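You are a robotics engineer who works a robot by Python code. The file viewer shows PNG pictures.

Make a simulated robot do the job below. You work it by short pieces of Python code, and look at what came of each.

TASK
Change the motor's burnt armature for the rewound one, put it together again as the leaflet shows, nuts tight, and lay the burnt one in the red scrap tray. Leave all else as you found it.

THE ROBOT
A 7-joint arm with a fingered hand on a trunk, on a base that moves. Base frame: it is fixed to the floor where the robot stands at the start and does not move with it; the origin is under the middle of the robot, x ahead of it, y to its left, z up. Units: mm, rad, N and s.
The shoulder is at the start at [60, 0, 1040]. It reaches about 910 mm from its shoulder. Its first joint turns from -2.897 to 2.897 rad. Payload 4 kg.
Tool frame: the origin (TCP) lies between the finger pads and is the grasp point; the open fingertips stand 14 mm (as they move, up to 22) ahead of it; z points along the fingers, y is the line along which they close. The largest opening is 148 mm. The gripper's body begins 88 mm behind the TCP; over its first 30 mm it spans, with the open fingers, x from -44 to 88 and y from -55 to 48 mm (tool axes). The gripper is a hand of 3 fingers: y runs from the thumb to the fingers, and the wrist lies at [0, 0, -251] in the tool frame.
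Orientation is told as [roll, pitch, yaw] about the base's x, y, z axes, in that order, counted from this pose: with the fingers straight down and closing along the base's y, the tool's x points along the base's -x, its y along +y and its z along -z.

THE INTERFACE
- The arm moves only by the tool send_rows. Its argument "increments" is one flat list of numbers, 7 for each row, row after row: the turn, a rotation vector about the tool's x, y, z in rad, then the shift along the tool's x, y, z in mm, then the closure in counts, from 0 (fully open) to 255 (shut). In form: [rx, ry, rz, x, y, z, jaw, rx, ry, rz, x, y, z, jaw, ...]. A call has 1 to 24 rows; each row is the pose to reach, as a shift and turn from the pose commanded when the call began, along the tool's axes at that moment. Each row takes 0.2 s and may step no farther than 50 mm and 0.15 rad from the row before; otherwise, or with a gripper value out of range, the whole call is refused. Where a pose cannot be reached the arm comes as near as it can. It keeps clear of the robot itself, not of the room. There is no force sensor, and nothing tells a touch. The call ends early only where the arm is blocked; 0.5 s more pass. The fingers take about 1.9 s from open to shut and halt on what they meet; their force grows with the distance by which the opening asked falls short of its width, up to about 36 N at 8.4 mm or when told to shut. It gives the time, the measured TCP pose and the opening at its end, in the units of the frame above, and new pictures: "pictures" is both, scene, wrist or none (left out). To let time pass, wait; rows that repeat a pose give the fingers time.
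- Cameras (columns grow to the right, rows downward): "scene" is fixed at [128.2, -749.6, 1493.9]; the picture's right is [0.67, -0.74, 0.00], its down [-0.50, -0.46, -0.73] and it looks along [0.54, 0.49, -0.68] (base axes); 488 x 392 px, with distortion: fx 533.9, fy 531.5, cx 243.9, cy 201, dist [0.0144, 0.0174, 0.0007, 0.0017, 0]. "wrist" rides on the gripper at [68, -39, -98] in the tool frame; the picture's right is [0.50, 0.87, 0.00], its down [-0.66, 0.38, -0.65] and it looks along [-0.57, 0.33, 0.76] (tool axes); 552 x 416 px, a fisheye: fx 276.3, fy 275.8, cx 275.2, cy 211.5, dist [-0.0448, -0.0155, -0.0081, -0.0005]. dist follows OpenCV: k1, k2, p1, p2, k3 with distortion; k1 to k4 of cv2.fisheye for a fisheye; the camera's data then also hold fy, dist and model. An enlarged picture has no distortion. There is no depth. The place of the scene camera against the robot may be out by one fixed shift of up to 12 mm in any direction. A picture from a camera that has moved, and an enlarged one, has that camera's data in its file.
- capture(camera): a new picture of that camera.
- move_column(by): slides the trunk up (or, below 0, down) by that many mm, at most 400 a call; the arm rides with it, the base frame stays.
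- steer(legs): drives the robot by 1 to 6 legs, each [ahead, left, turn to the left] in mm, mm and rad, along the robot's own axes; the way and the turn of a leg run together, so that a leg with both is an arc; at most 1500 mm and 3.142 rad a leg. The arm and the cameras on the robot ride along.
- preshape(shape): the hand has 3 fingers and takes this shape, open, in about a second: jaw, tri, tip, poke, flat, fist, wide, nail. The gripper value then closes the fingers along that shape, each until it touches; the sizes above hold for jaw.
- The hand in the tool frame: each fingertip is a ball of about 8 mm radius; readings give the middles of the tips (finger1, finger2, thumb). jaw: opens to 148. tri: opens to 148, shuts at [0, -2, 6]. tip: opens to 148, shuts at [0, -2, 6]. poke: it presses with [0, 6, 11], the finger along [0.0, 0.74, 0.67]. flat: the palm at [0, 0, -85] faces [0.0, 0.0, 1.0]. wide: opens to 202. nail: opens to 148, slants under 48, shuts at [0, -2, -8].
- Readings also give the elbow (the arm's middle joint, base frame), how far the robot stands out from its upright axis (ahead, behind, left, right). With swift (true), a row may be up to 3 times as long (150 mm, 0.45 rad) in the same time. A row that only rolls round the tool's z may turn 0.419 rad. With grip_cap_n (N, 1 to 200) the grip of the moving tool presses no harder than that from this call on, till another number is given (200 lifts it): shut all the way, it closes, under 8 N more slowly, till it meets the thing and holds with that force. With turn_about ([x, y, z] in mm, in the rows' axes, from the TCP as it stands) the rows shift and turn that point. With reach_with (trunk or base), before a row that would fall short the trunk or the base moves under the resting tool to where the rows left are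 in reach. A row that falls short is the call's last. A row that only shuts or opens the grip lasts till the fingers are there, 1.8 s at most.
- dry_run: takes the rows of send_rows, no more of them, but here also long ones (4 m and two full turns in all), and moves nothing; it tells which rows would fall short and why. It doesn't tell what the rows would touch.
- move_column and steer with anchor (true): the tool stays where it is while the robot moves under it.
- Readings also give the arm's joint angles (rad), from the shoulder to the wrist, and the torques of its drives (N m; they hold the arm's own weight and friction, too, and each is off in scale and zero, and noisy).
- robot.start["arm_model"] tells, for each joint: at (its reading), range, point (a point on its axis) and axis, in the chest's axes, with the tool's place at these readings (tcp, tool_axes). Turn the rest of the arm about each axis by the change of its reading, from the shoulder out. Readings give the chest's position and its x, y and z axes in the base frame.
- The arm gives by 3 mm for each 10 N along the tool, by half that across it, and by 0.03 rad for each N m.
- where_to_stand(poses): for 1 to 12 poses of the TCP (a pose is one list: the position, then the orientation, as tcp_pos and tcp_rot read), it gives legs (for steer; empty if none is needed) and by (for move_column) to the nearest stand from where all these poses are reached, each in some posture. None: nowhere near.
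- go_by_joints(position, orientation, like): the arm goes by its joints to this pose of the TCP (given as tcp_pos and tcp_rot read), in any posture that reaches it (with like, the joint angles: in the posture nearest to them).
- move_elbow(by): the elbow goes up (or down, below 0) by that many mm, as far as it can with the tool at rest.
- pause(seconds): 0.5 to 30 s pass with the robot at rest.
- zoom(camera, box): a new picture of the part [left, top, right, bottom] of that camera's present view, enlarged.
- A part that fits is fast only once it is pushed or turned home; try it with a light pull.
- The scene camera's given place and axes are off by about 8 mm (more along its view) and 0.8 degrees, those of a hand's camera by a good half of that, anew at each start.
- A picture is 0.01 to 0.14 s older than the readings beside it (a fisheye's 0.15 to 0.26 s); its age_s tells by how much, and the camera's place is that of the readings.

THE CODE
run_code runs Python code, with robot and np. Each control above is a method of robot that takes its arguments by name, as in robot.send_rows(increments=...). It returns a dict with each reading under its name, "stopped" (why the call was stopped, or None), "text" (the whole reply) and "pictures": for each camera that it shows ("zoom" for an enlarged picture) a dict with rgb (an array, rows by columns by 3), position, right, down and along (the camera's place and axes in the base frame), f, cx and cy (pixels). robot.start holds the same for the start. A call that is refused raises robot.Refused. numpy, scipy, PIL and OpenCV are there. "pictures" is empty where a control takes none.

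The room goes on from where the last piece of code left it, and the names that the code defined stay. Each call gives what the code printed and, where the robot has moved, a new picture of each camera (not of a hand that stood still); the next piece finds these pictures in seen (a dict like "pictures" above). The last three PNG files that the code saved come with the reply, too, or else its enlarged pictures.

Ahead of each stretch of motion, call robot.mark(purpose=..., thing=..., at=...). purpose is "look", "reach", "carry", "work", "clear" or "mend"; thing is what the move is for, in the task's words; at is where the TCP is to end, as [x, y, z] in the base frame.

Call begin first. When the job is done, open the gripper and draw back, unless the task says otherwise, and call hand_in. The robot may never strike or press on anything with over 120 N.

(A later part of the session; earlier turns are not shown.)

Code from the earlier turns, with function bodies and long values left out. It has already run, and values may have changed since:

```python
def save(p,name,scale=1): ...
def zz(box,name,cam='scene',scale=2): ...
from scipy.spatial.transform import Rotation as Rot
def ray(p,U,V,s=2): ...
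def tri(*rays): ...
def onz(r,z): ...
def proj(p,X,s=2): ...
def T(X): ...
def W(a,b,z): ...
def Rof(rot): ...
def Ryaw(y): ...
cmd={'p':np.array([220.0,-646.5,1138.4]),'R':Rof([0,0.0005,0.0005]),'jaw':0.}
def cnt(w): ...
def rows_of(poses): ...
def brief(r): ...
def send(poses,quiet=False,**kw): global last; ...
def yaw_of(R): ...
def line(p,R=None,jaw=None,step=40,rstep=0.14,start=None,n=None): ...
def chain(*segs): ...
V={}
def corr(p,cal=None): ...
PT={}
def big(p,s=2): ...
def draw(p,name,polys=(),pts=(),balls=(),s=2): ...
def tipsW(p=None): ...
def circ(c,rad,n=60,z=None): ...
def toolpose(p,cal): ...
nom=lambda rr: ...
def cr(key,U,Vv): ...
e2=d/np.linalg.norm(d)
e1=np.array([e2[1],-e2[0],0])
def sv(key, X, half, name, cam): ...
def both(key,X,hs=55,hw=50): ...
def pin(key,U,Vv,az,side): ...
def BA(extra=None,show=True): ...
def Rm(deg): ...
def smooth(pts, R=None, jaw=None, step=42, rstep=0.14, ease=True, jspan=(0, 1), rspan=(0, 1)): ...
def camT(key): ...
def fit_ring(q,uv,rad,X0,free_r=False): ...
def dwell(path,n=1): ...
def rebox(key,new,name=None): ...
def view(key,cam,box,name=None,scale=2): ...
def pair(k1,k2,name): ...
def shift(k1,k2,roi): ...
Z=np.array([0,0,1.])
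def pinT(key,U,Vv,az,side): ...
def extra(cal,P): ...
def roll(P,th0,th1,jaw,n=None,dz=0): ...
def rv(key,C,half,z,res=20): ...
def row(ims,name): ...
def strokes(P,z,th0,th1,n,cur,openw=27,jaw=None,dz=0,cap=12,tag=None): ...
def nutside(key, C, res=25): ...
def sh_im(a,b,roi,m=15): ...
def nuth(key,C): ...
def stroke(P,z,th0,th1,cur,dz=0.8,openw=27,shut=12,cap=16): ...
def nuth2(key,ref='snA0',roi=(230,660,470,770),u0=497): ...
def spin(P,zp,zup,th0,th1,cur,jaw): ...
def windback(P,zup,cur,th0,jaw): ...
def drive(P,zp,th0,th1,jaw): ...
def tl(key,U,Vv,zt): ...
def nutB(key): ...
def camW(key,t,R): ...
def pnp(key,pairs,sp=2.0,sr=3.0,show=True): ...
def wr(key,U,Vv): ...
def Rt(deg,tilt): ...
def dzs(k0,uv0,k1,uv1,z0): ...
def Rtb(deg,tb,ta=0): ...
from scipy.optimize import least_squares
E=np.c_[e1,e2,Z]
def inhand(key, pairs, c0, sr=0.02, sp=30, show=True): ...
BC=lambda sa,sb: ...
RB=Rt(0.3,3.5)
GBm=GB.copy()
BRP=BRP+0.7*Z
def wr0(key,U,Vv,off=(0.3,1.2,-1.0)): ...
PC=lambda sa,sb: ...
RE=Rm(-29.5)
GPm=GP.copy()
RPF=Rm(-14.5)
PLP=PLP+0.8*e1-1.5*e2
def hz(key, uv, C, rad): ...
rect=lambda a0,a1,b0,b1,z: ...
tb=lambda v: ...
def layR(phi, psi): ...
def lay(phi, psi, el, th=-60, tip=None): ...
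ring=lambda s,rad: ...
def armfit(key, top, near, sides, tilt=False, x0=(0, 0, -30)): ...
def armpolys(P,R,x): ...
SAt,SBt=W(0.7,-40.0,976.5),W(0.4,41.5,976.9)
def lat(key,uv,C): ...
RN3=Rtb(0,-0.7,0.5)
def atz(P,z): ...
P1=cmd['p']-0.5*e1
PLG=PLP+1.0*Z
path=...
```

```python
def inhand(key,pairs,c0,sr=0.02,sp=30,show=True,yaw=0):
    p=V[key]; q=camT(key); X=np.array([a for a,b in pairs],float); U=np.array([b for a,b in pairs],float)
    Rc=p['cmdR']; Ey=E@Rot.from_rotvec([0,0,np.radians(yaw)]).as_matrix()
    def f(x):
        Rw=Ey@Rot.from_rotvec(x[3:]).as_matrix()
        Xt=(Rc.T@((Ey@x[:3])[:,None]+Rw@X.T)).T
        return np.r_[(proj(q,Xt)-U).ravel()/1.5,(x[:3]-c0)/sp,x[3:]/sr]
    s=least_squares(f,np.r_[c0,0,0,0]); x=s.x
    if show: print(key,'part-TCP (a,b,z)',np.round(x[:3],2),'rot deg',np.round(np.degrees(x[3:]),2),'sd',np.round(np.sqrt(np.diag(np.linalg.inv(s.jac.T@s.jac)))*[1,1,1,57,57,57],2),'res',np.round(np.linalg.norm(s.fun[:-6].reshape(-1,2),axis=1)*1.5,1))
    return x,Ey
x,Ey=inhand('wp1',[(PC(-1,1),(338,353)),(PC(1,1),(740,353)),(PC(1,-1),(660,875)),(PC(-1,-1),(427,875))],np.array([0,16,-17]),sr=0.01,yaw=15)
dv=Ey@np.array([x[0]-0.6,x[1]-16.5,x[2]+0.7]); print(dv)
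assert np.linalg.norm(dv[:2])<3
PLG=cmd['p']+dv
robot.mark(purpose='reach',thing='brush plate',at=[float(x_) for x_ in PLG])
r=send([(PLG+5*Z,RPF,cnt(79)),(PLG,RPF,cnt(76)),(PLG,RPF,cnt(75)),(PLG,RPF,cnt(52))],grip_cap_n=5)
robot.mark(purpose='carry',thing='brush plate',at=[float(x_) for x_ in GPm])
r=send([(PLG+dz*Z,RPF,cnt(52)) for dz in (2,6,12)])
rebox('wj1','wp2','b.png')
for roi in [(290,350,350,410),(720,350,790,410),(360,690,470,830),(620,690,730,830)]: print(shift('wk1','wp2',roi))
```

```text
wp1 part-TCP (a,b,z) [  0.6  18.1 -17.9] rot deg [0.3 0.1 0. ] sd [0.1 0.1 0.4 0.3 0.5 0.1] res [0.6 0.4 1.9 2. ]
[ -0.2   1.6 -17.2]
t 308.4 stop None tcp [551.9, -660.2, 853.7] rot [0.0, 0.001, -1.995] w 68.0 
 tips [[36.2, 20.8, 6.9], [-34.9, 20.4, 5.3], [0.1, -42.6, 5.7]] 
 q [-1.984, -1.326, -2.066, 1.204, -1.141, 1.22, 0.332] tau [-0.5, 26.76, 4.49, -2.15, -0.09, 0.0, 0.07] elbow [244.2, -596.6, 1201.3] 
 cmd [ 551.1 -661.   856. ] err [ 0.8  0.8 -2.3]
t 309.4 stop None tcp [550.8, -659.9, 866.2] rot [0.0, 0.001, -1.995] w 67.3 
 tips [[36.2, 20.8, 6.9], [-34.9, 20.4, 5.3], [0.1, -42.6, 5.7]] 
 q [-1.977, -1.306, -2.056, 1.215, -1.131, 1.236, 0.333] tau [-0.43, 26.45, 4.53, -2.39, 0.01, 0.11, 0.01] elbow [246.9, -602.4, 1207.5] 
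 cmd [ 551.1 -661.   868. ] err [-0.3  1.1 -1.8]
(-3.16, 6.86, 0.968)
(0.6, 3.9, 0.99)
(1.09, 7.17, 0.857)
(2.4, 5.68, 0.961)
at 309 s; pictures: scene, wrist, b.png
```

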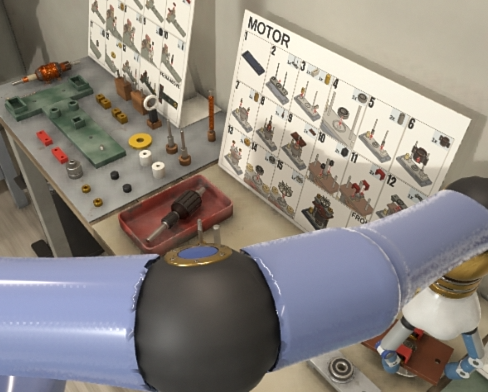

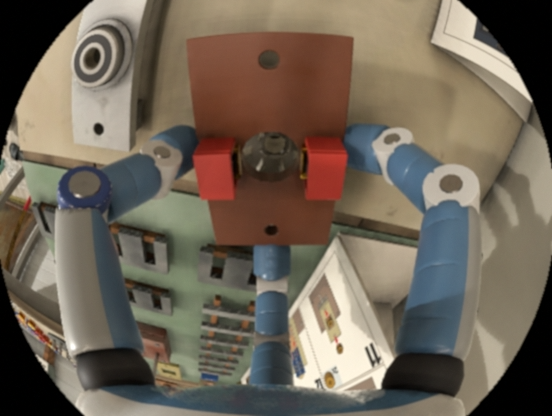

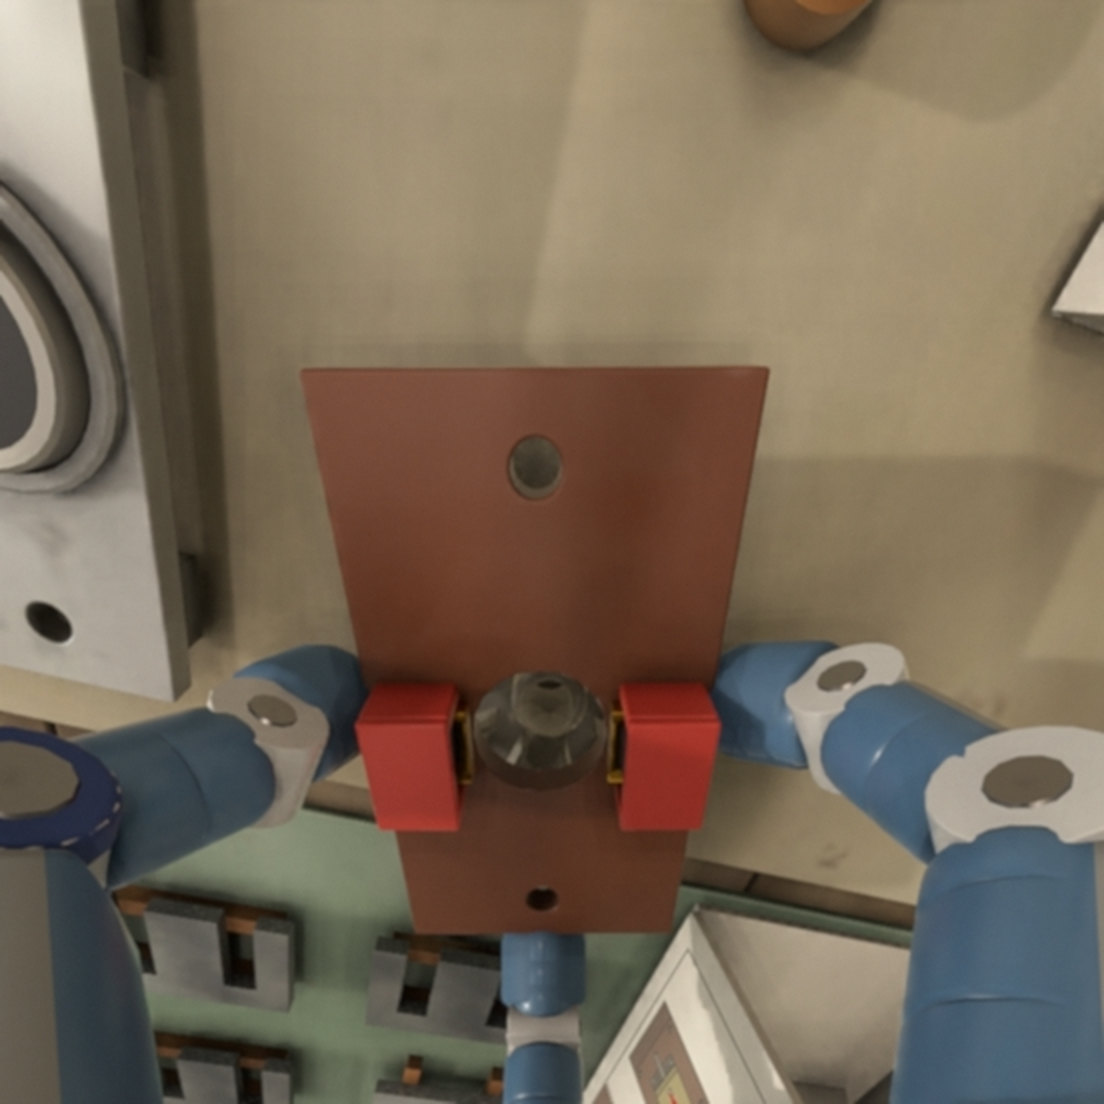

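```python
P2=GPm-0.6*e1+0.3*e2
path=smooth([PLG+120*Z,W(25,-55,1032),atz(P2,1030),atz(P2,991)],R=RE,step=32,rspan=(0.2,0.7))
for p_,R,j in path: print(np.round(T(p_)),round(j))
r=send(dwell(path))
rebox('wj1','wp3','b.png'); sv('sp3',W(0,0,975),58,'a.png','scene')
```

```text
[ 142. -246.  883.] 165
[ 142. -246.  913.] 165
[ 142. -246.  944.] 165
[ 139. -240.  972.] 165
[ 124. -217.  985.] 165
[ 109. -192.  992.] 165
[  94. -167.  999.] 165
[  78. -142. 1007.] 165
[  63. -117. 1014.] 165
[  48.  -92. 1021.] 165
[  32.  -67. 1028.] 165
[  16.  -41. 1031.] 165
[   2.  -19. 1021.] 165
[   1.  -18. 1001.] 165
[  1. -18. 991.] 165
t 312.8 stop None tcp [451.2, -410.1, 991.0] rot [0.0, -0.002, -2.254] w 67.1 
 tips [[35.5, 20.1, 5.4], [-34.9, 20.4, 5.3], [0.1, -42.6, 5.7]] 
 q [-1.834, -0.75, -1.787, 2.094, -0.873, 1.059, 1.187] tau [0.35, 14.72, 3.78, -2.73, -0.07, -0.05, -0.01] elbow [182.2, -529.1, 1381.2] 
 cmd [ 450.5 -411.9  991. ] err [0.7 1.8 0. ]
at 313 s; pictures: scene, wrist, b.png, a.png
```

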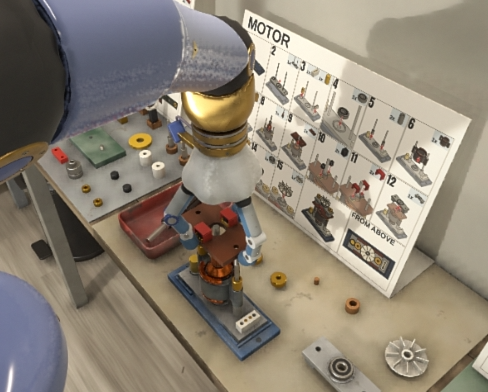

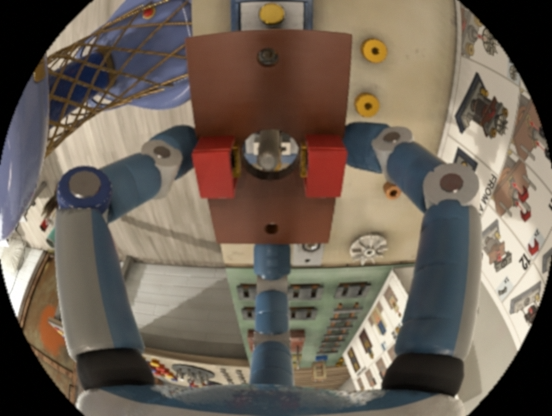

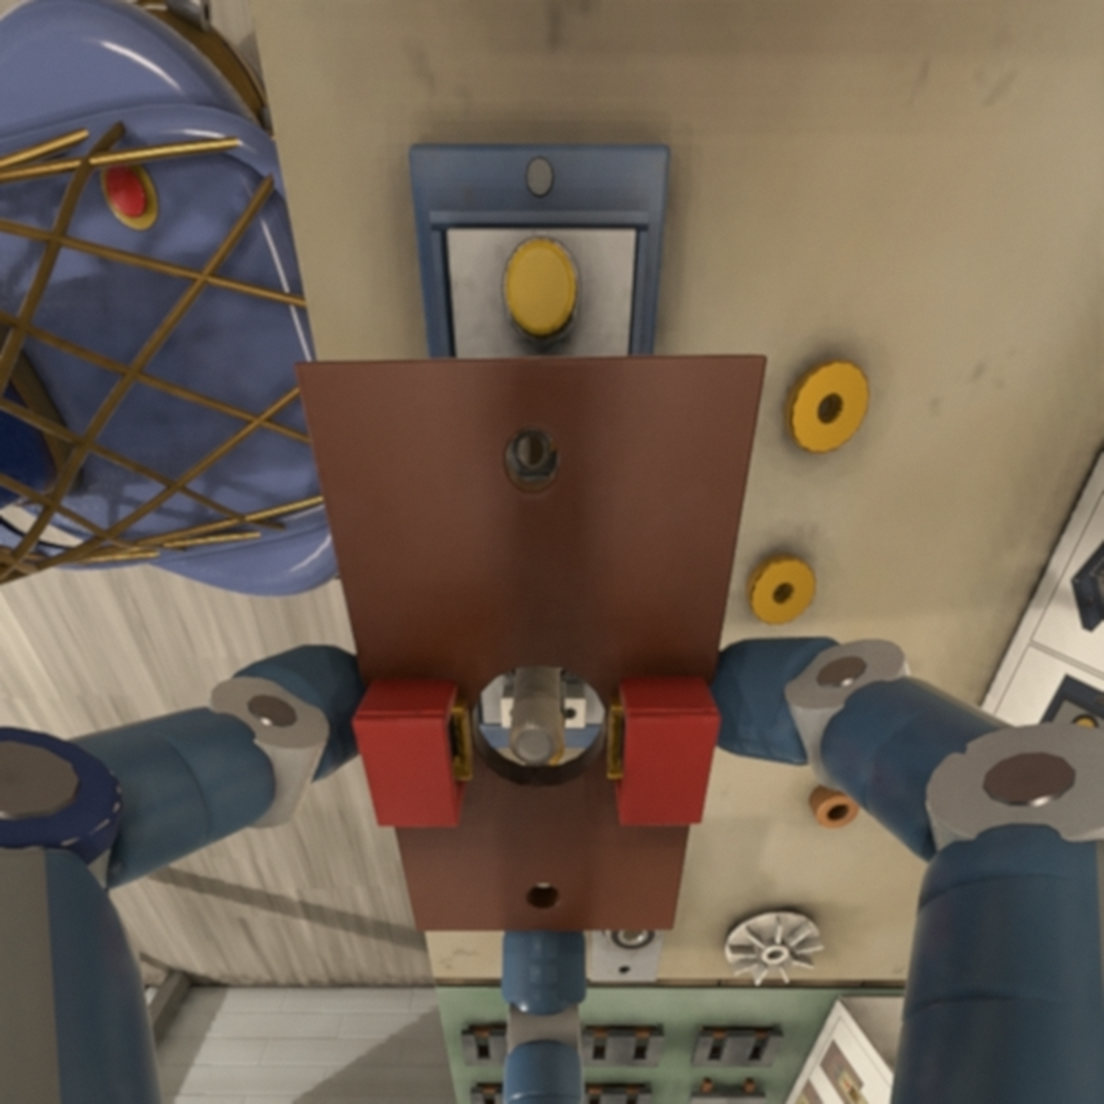

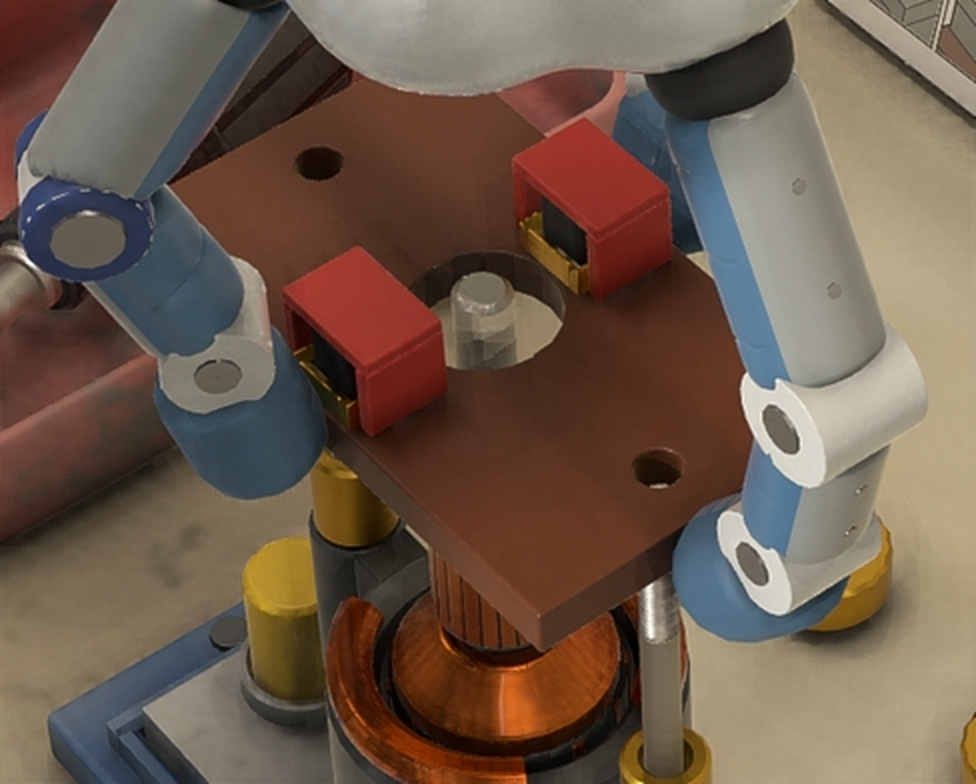

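```python
SHt=W(0.7,1.0,996.4)
t,R=pnp('wp3',[(SBt,(533,452)),(SHt,(535,744)),(PT['rivB'],(539,176))])
x,Ey=inhand('wp3',[(PC(-1,1),(297,364)),(PC(1,1),(766,355)),(PC(1,-1),(673,928)),(PC(-1,-1),(417,929))],np.array([0,16,0]),sr=0.03)
for nm,uw,us,S in [('A',(542,895),(657,468),SAt),('B',(532,459),(320,163),SBt)]:
    X,res=tri(wr('wp3',*uw),cr('sp3',*us)); print(nm,np.round(T(X),1),res,'minus stud',np.round(T(X)-T(S),1),'scene only',np.round(T(onz(cr('sp3',*us),X[2]))-T(S),1))
```

```text
wp3 true-cmd [0.3 1.2 1.2] rot [1.  2.8 1.5] sd [0.2 0.2 0.7] res [0.2 0.7 1.3]
wp3 part-TCP (a,b,z) [ 0.4 18.  -0. ] rot deg [-0.2 -0.2  0.8] sd [0.1 0.1 0.3 0.3 0.6 0.1] res [1.1 0.6 2.  3. ]
A [  1.3 -39.6 992.1] [0.1 0.1] minus stud [ 0.6  0.4 15.6] scene only [ 0.5  0.4 15.6]
B [  0.5  42.6 990.8] [0.1 0.1] minus stud [ 0.1  1.1 13.9] scene only [-0.   1.1 13.9]
at 313 s; pictures: none, as the robot has not moved
```

```python
RE3=Rm(-29.85)
P2=cmd['p']-0.45*e1-0.75*e2
r=send(dwell([(atz(P2,z),RE3,cnt(52)) for z in (989,986,983,980,976)]))
rebox('wj1','wp4','b.png'); rebox('sp3','sp4','a.png')
for roi in [(280,340,340,400),(720,340,790,400),(360,690,470,830),(620,690,730,830),(400,890,450,940)]: print(shift('wp3','wp4',roi))
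```

```text
t 314.1 stop None tcp [450.3, -411.8, 974.9] rot [-0.002, -0.005, -2.262] w 66.9 
 tips [[36.4, 20.1, 6.1], [-35.6, 18.8, 4.8], [0.1, -42.6, 5.7]] 
 q [-1.861, -0.768, -1.833, 2.108, -0.906, 1.025, 1.213] tau [0.13, 15.14, 3.75, -2.74, -0.1, -0.11, 0.09] elbow [187.5, -527.9, 1377.6] 
 cmd [ 450.  -412.6  976. ] err [ 0.3  0.8 -1.1]
(-3.3, -0.1, 0.877)
(0.97, 2.59, 0.966)
(-0.54, -0.23, 0.99)
(-0.79, 0.48, 0.99)
(-3.22, 0.48, 0.966)
at 314 s; pictures: scene, wrist, b.png, a.png
```

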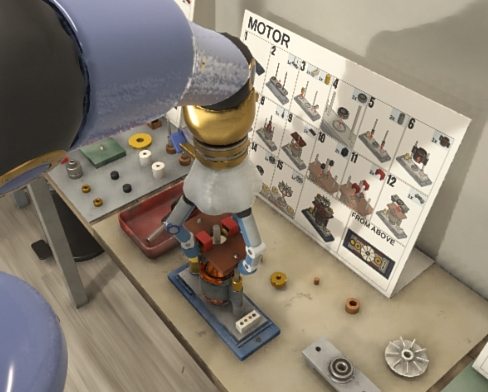

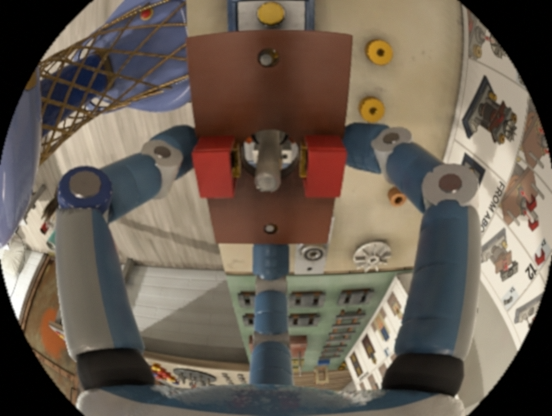

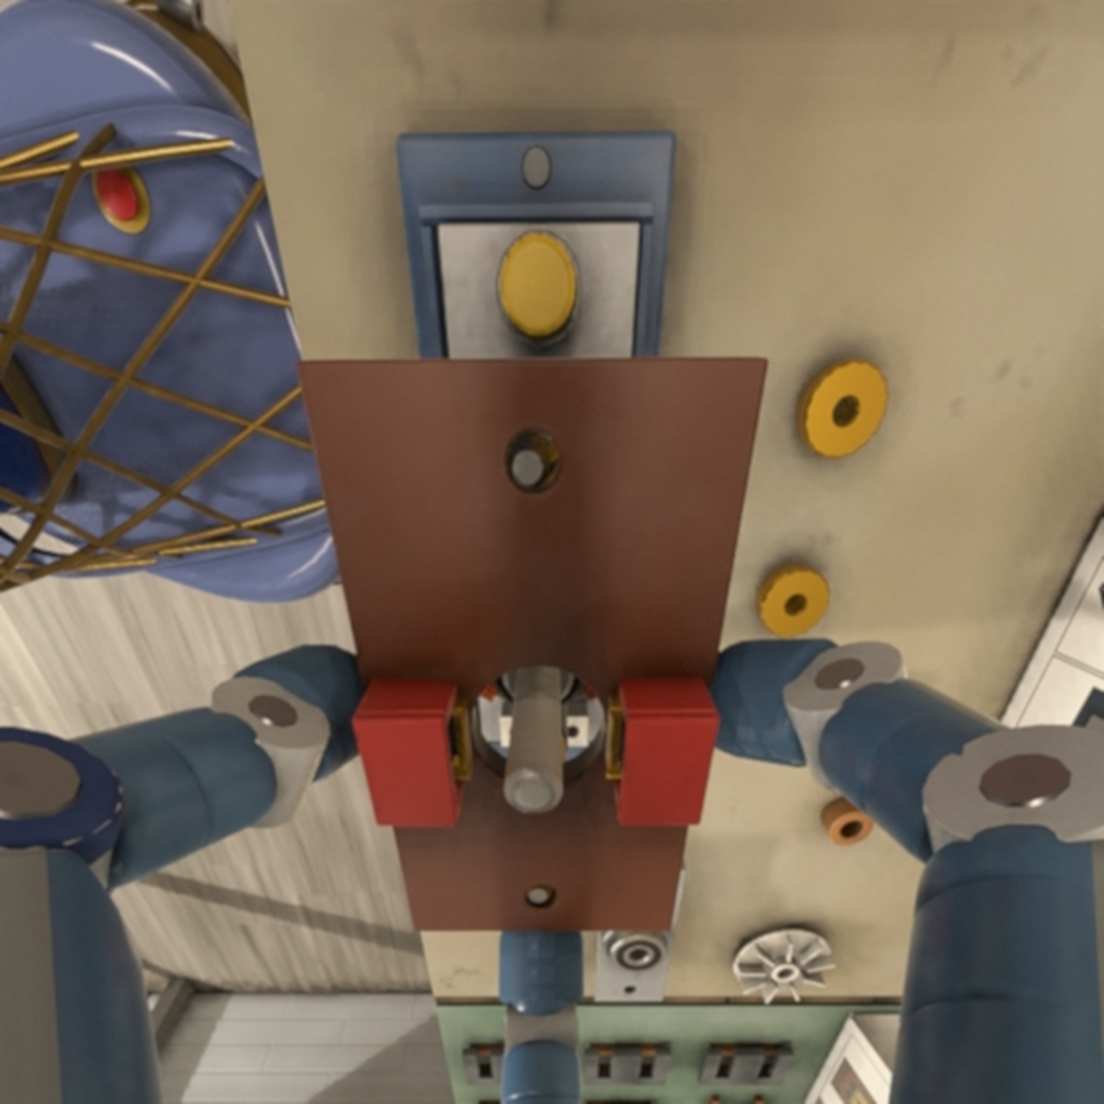

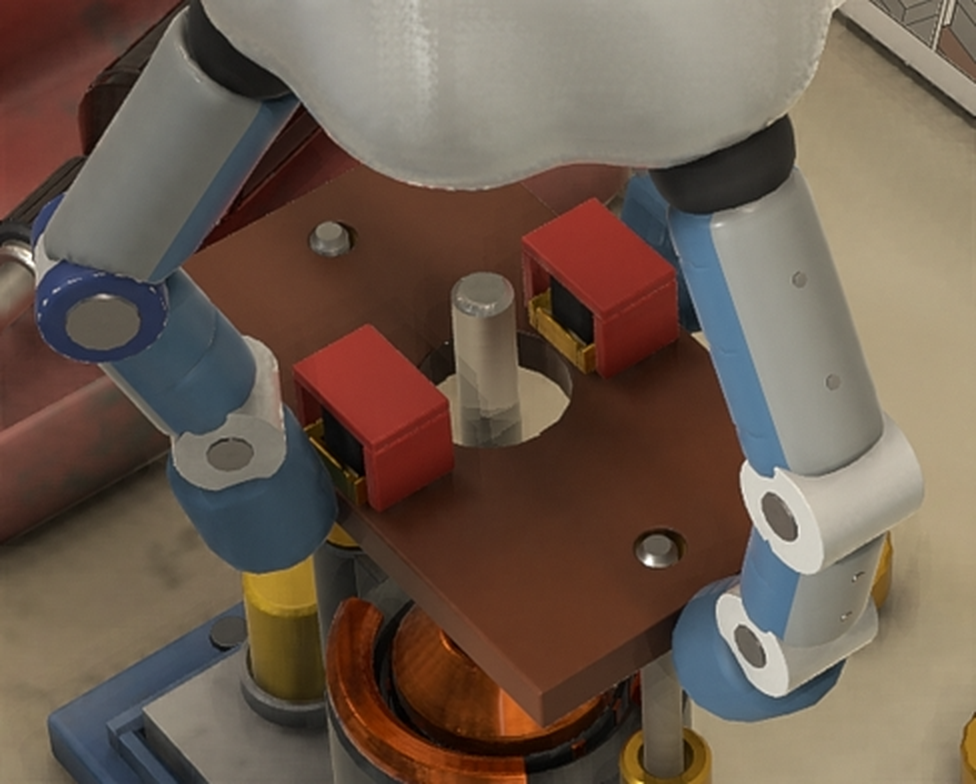

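```python
P2=cmd['p']-0.4*e1+0.2*e2
r=send(dwell([(atz(P2,z),RE3,cnt(52)) for z in (970,962,956,950,944,939.5,936.8)]))
rebox('wj1','wp5','b.png')
for roi in [(280,340,340,400),(720,340,790,400),(360,690,470,830),(620,690,730,830),(400,890,450,940)]: print(shift('wp4','wp5',roi))
view('sp5','scene',V['sj1']['box'],'a.png')
print([shift('sj1','sp5',roi) for roi in [(500,690,580,750),(330,400,450,520),(520,185,680,300)]])
```

```text
t 315.8 stop None tcp [451.0, -411.0, 936.5] rot [-0.002, -0.003, -2.262] w 67.5 
 tips [[35.9, 20.1, 5.0], [-35.2, 19.9, 4.5], [0.1, -42.6, 5.7]] 
 q [-1.927, -0.819, -1.939, 2.133, -0.998, 0.946, 1.274] tau [0.29, 15.06, 3.62, -2.24, -0.04, 0.0, 0.03] elbow [206.0, -534.3, 1362.9] 
 cmd [ 449.6 -412.3  936.8] err [ 1.4  1.3 -0.3]
(21.95, 0.81, 0.71)
(1.65, 1.09, 0.968)
(-0.37, 1.78, 0.944)
(0.21, 2.31, 0.993)
(0.79, 0.22, 0.863)
[(0.13, -3.33, 0.982), (1.71, -3.49, 0.849), (16.54, 29.39, 0.638)]
at 316 s; pictures: scene, wrist, b.png, a.png
```

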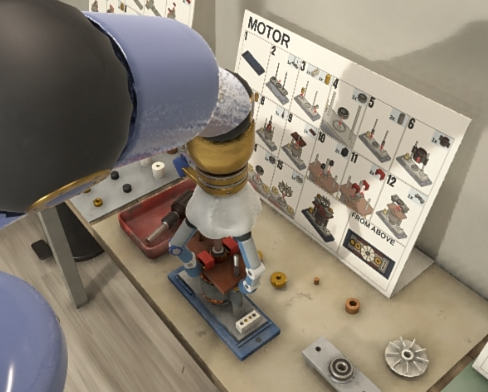

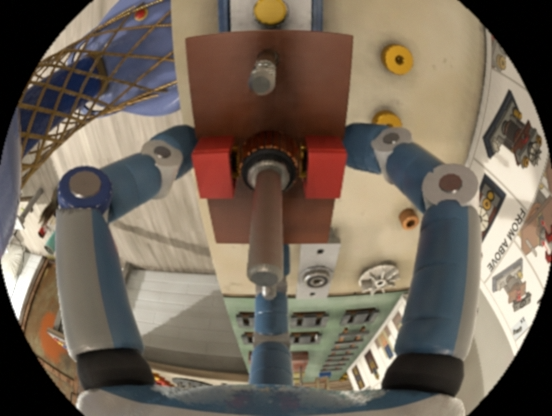

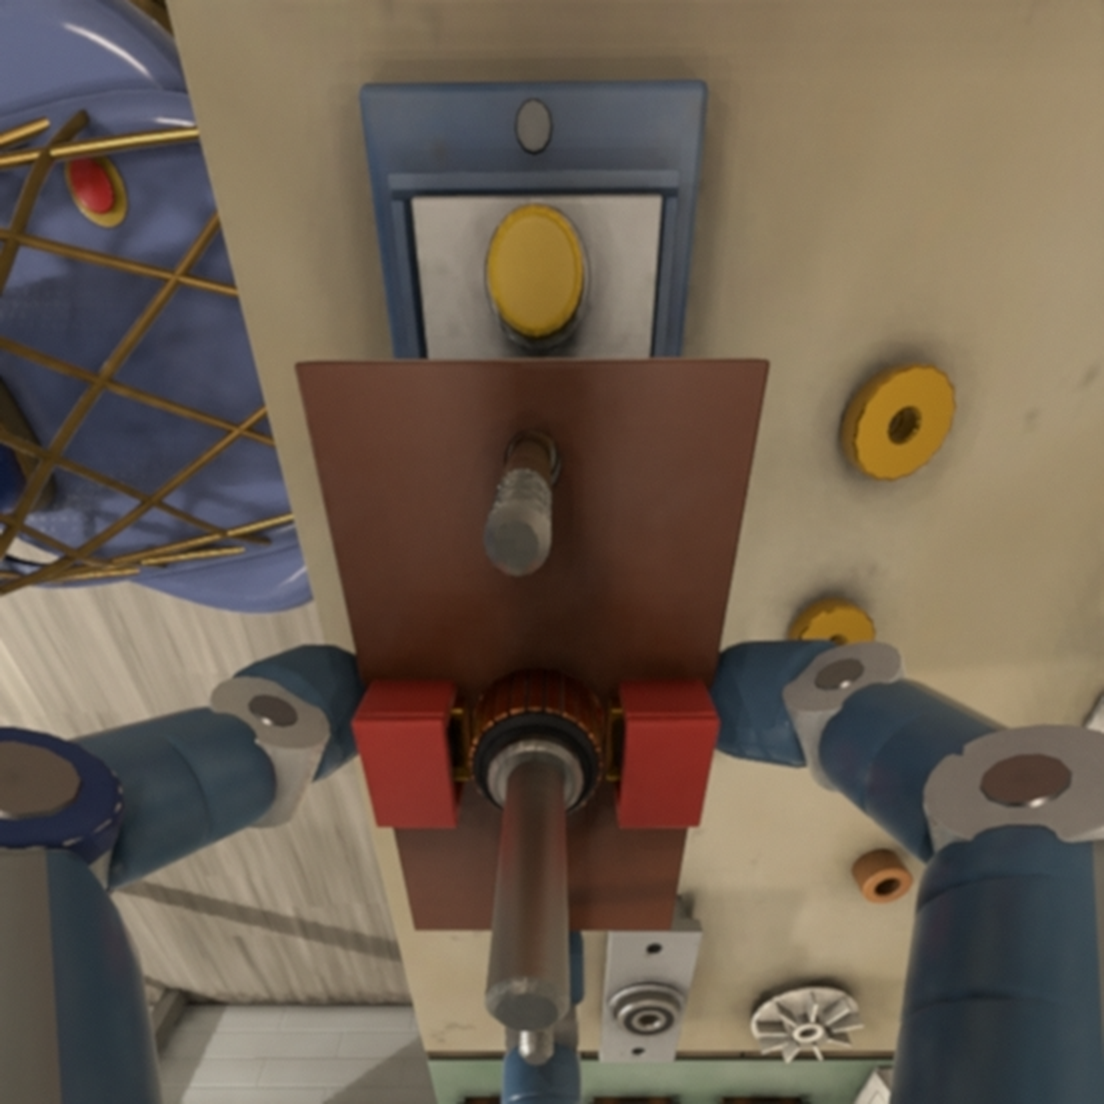

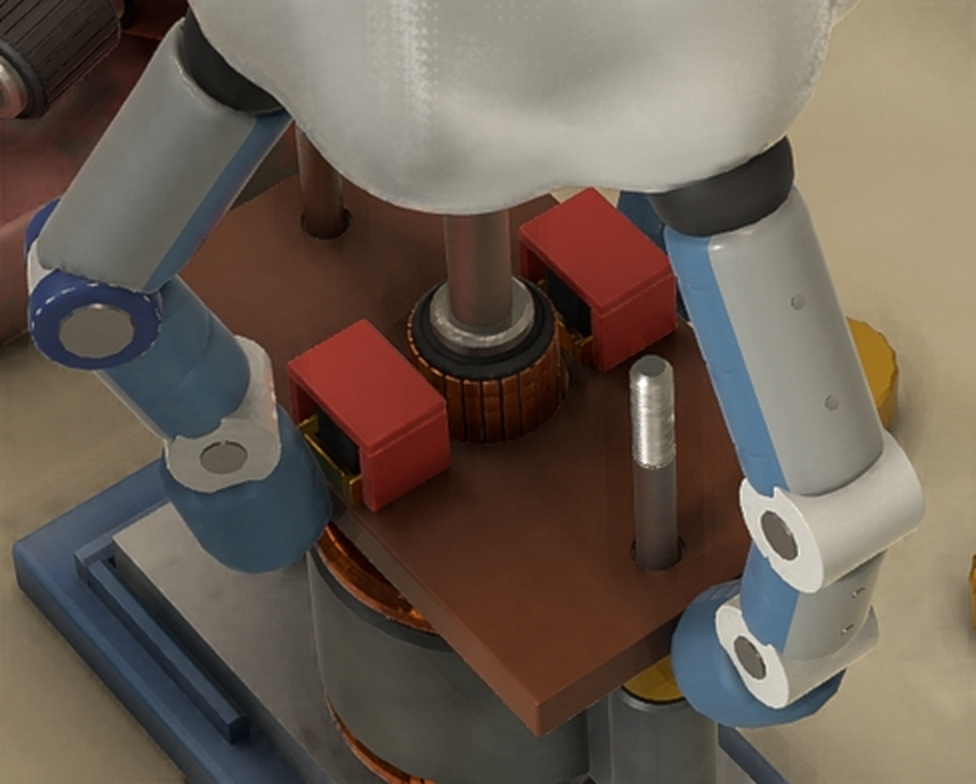

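```python
robot.mark(purpose='clear',thing='brush plate',at=[float(x_) for x_ in atz(P2,1020)])
send([(atz(P2,936.8),RE3,cnt(82)),(atz(P2,948),RE3,cnt(84)),(atz(P2,975),RE3,cnt(84))],quiet=True)
BRG=BRP-0.5*e1+1.0*e2
robot.mark(purpose='reach',thing='bridge',at=[float(x_) for x_ in BRG])
path=smooth([atz(P2,1032),W(45,-165,1000),BRG+70*Z,BRG+14*Z],R=RB,jaw=cnt(68),step=44,rspan=(0.25,0.75),jspan=(0.3,0.75))
for p_,R,j in path: print(np.round(T(p_)),round(j))
r=send(dwell(path))
rebox('wi1','wq1','b.png'); view('sq1','scene',V['s0']['box'],'a.png')
```

```text
[  0. -18. 997.] 110
[   6.  -39. 1027.] 110
[  19.  -81. 1018.] 112
[  32. -123. 1009.] 119
[  44. -162.  995.] 126
[  52. -183.  956.] 133
[  57. -195.  914.] 138
[  58. -196.  884.] 138
[  58. -196.  869.] 138
t 320.1 stop None tcp [475.2, -595.5, 866.8] rot [-0.064, 0.002, -1.737] w 67.7 
 tips [[35.4, 20.2, 5.5], [-35.9, 21.1, 5.7], [-0.2, -41.8, 6.3]] 
 q [-1.815, -1.192, -2.03, 1.66, -1.171, 1.171, 0.314] tau [-0.51, 22.18, 4.78, -1.81, -0.04, 0.19, 0.03] elbow [191.4, -610.3, 1244.7] 
 cmd [ 476.  -597.1  869. ] err [-0.8  1.6 -2.2]
at 320 s; pictures: scene, wrist, b.png, a.png
```

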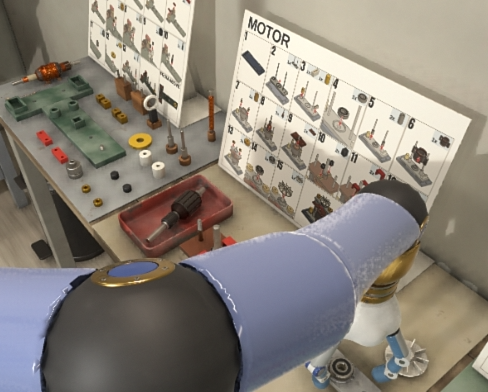

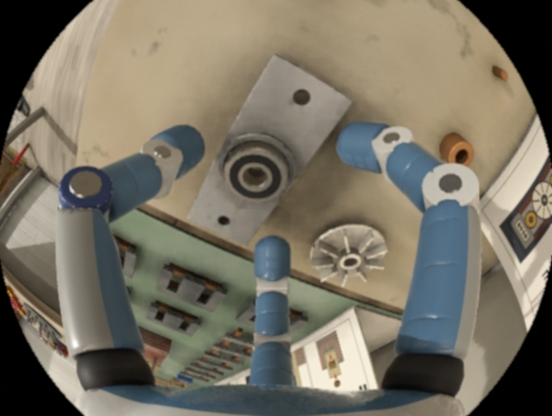

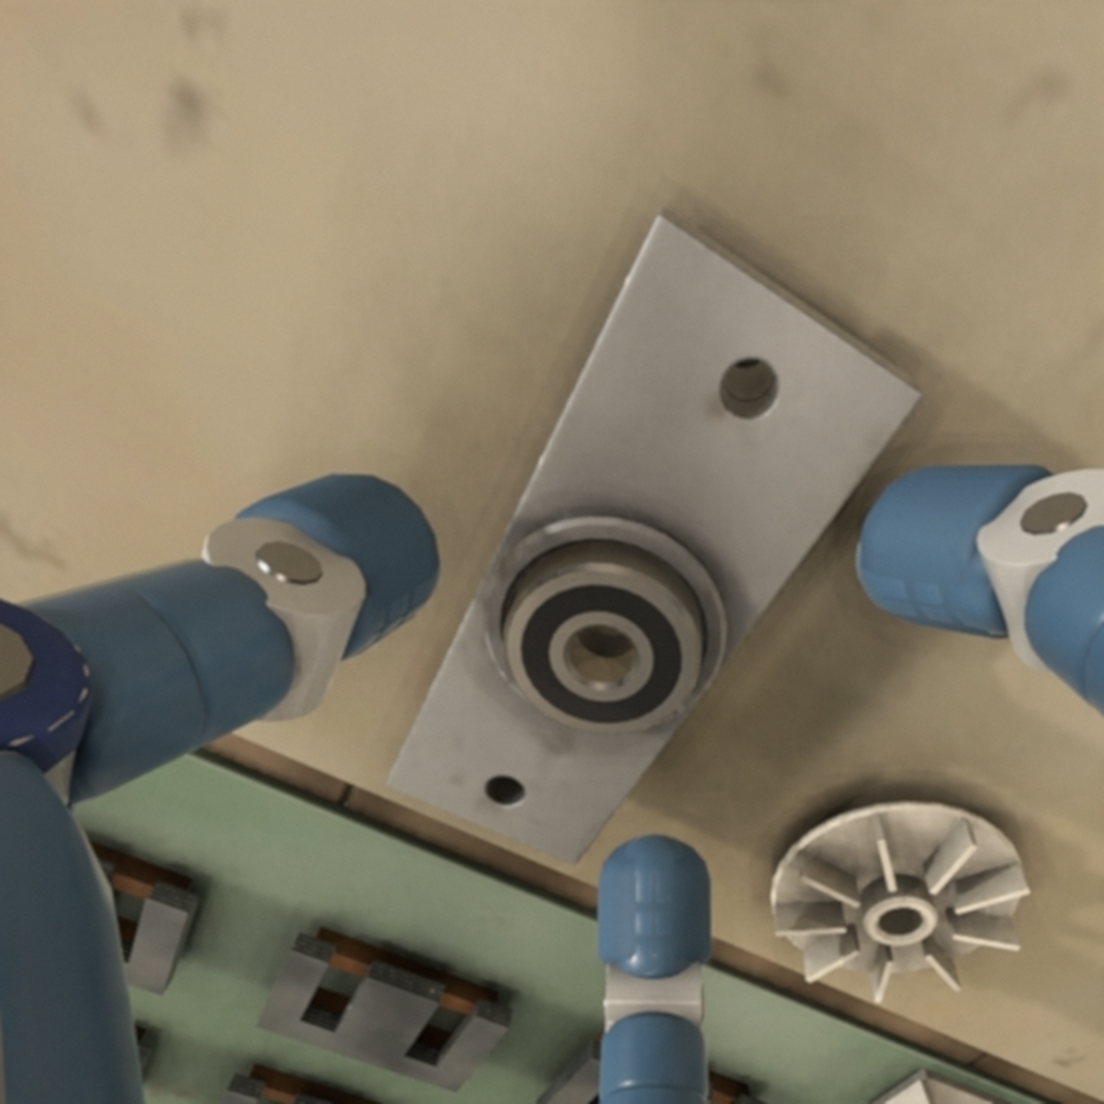

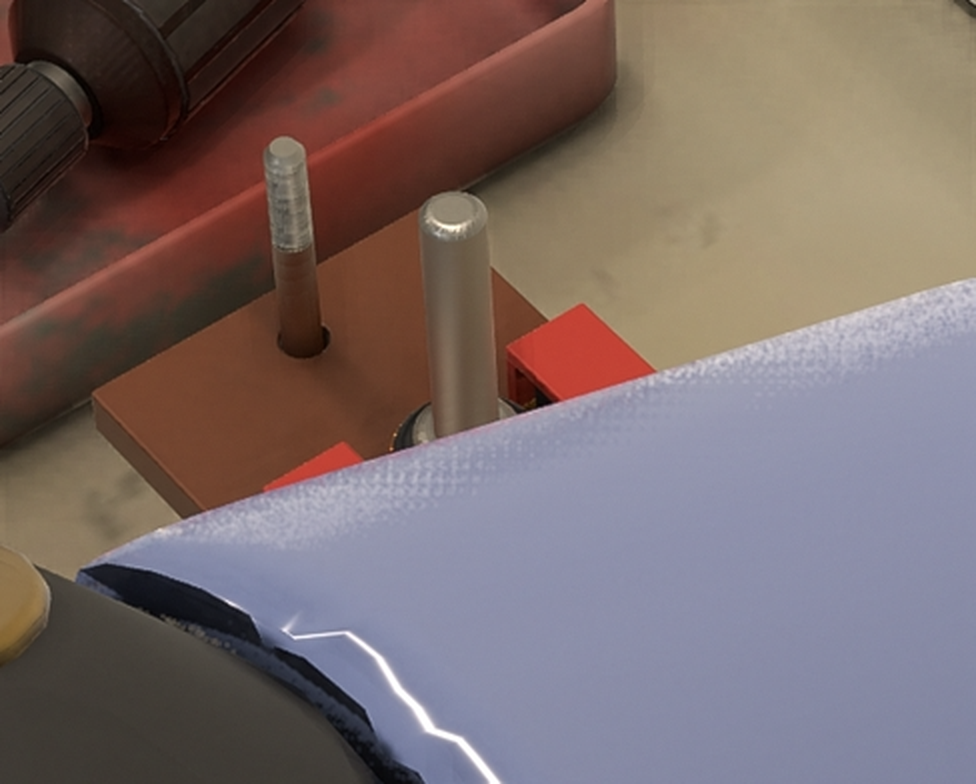

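```python
x,Ey=inhand('wq1',[(BC(-1,1),(660,214)),(BC(1,1),(922,395)),(BC(1,-1),(575,864)),(BC(-1,-1),(386,781))],np.array([-8.5,0,-13]),sr=0.01)
dv=Ey@np.array([x[0]+8.6,x[1]-0.3,x[2]+0.8]); print(dv)
assert np.linalg.norm(dv[:2])<3
BRG=cmd['p']+dv
robot.mark(purpose='reach',thing='bridge',at=[float(x_) for x_ in BRG])
r=send([(BRG+4*Z,RB,cnt(66)),(BRG,RB,cnt(64)),(BRG,RB,cnt(63)),(BRG,RB,cnt(40))],grip_cap_n=5)
robot.mark(purpose='carry',thing='bridge',at=[float(x_) for x_ in GBm])
r=send([(BRG+dz*Z,RB,cnt(40)) for dz in (1.5,4,8,13)])
rebox('wh1','wq2','b.png')
```

```text
wq1 part-TCP (a,b,z) [ -8.3  -0.8 -15.6] rot deg [ 0.7 -0.4  0.1] sd [0.1 0.1 0.4 0.3 0.5 0.1] res [0.8 1.  2.7 2.3]
[  0.1  -1.1 -14.8]
t 321.9 stop None tcp [477.6, -597.8, 852.6] rot [-0.064, -0.001, -1.737] w 53.9 
 tips [[27.6, 16.7, 4.9], [-27.2, 16.4, 5.0], [0.3, -35.0, 6.5]] 
 q [-1.824, -1.216, -2.049, 1.651, -1.192, 1.152, 0.318] tau [0.19, 23.32, 4.99, -1.65, -0.02, 0.12, 0.01] elbow [194.6, -612.3, 1240.6] 
 cmd [ 476.1 -598.2  854.2] err [ 1.5  0.4 -1.6]
t 323.2 stop None tcp [475.9, -596.5, 866.7] rot [-0.064, -0.001, -1.737] w 52.3 
 tips [[27.3, 15.4, 4.9], [-27.4, 15.6, 5.8], [-0.1, -36.0, 6.3]] 
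 q [-1.813, -1.194, -2.032, 1.655, -1.171, 1.171, 0.307] tau [-0.64, 22.66, 4.91, -2.13, -0.05, 0.15, 0.05] elbow [191.2, -612.6, 1244.4] 
 cmd [ 476.1 -598.2  867.2] err [-0.2  1.7 -0.5]
at 323 s; pictures: scene, wrist, b.png
```

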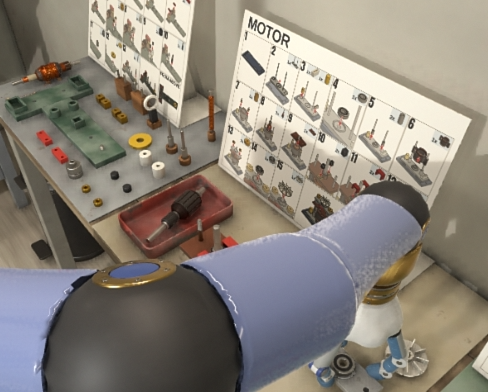

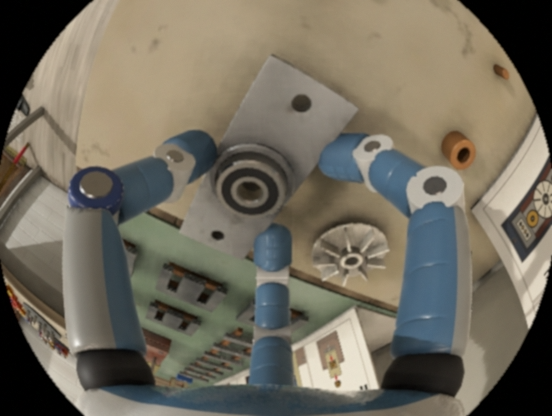

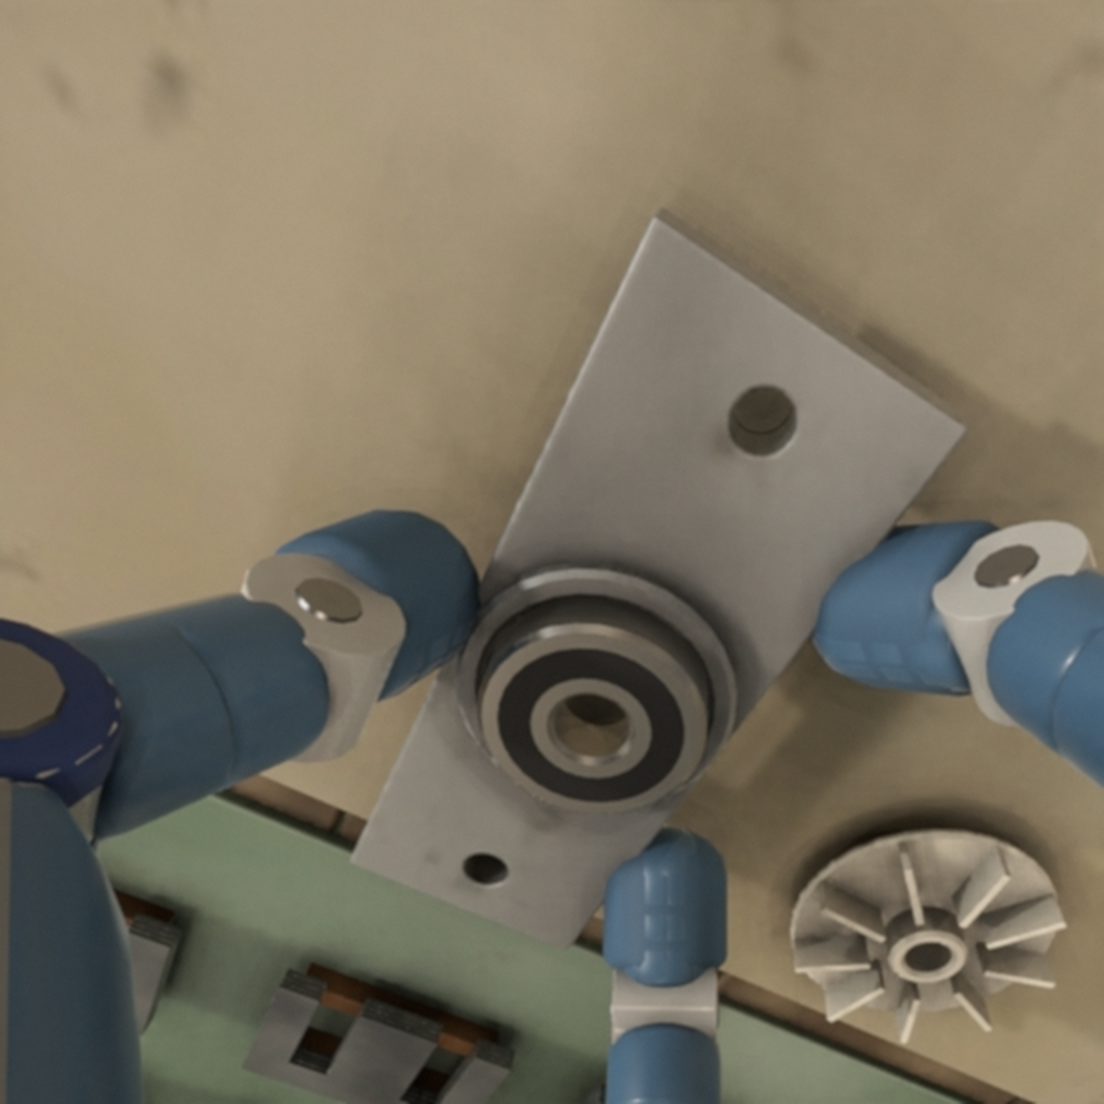

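```python
xb,Ey=inhand('wq2',[(BC(-1,1),(656,215)),(BC(1,1),(965,429)),(BC(1,-1),(567,950)),(BC(-1,-1),(351,860))],np.array([-8.5,0,-1]),sr=0.03)
P3=W(0.55-xb[0],0.75-xb[1],1009)-(0.3*e1+1.5*e2)
path=smooth([BRG+130*Z,W(20,-40,1048),atz(P3,1045),P3],step=30)
for p_,R,j in path: print(np.round(T(p_)),round(j))
r=send(dwell(path))
rebox('wh1','wq3','b.png'); sv('sq3',W(0,0,990),58,'a.png','scene')
```

```text
wq2 part-TCP (a,b,z) [-9.4 -0.1 -1.8] rot deg [ 0.8 -0.9  0.3] sd [0.1 0.1 0.3 0.3 0.6 0.1] res [1.  1.7 3.2 2. ]
[  58. -197.  881.] 186
[  58. -197.  910.] 186
[  58. -197.  938.] 186
[  58. -196.  967.] 186
[  54. -182.  990.] 186
[  48. -156. 1001.] 186
[  42. -131. 1011.] 186
[  36. -105. 1022.] 186
[  29.  -79. 1032.] 186
[  23.  -53. 1042.] 186
[  16.  -26. 1047.] 186
[  10.   -2. 1037.] 186
[  10.   -1. 1018.] 186
[  10.   -1. 1009.] 186
t 326.4 stop None tcp [461.8, -396.3, 1007.2] rot [-0.064, -0.001, -1.737] w 52.3 
 tips [[27.3, 15.4, 4.9], [-27.5, 16.2, 5.3], [-0.1, -36.0, 6.3]] 
 q [-1.901, -0.836, -1.73, 1.998, -0.874, 1.222, 0.712] tau [0.36, 16.49, 4.54, -2.9, 0.01, 0.09, 0.0] elbow [201.2, -538.2, 1359.7] 
 cmd [ 462.1 -396.5 1009. ] err [-0.3  0.2 -1.8]
at 326 s; pictures: scene, wrist, b.png, a.png
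```

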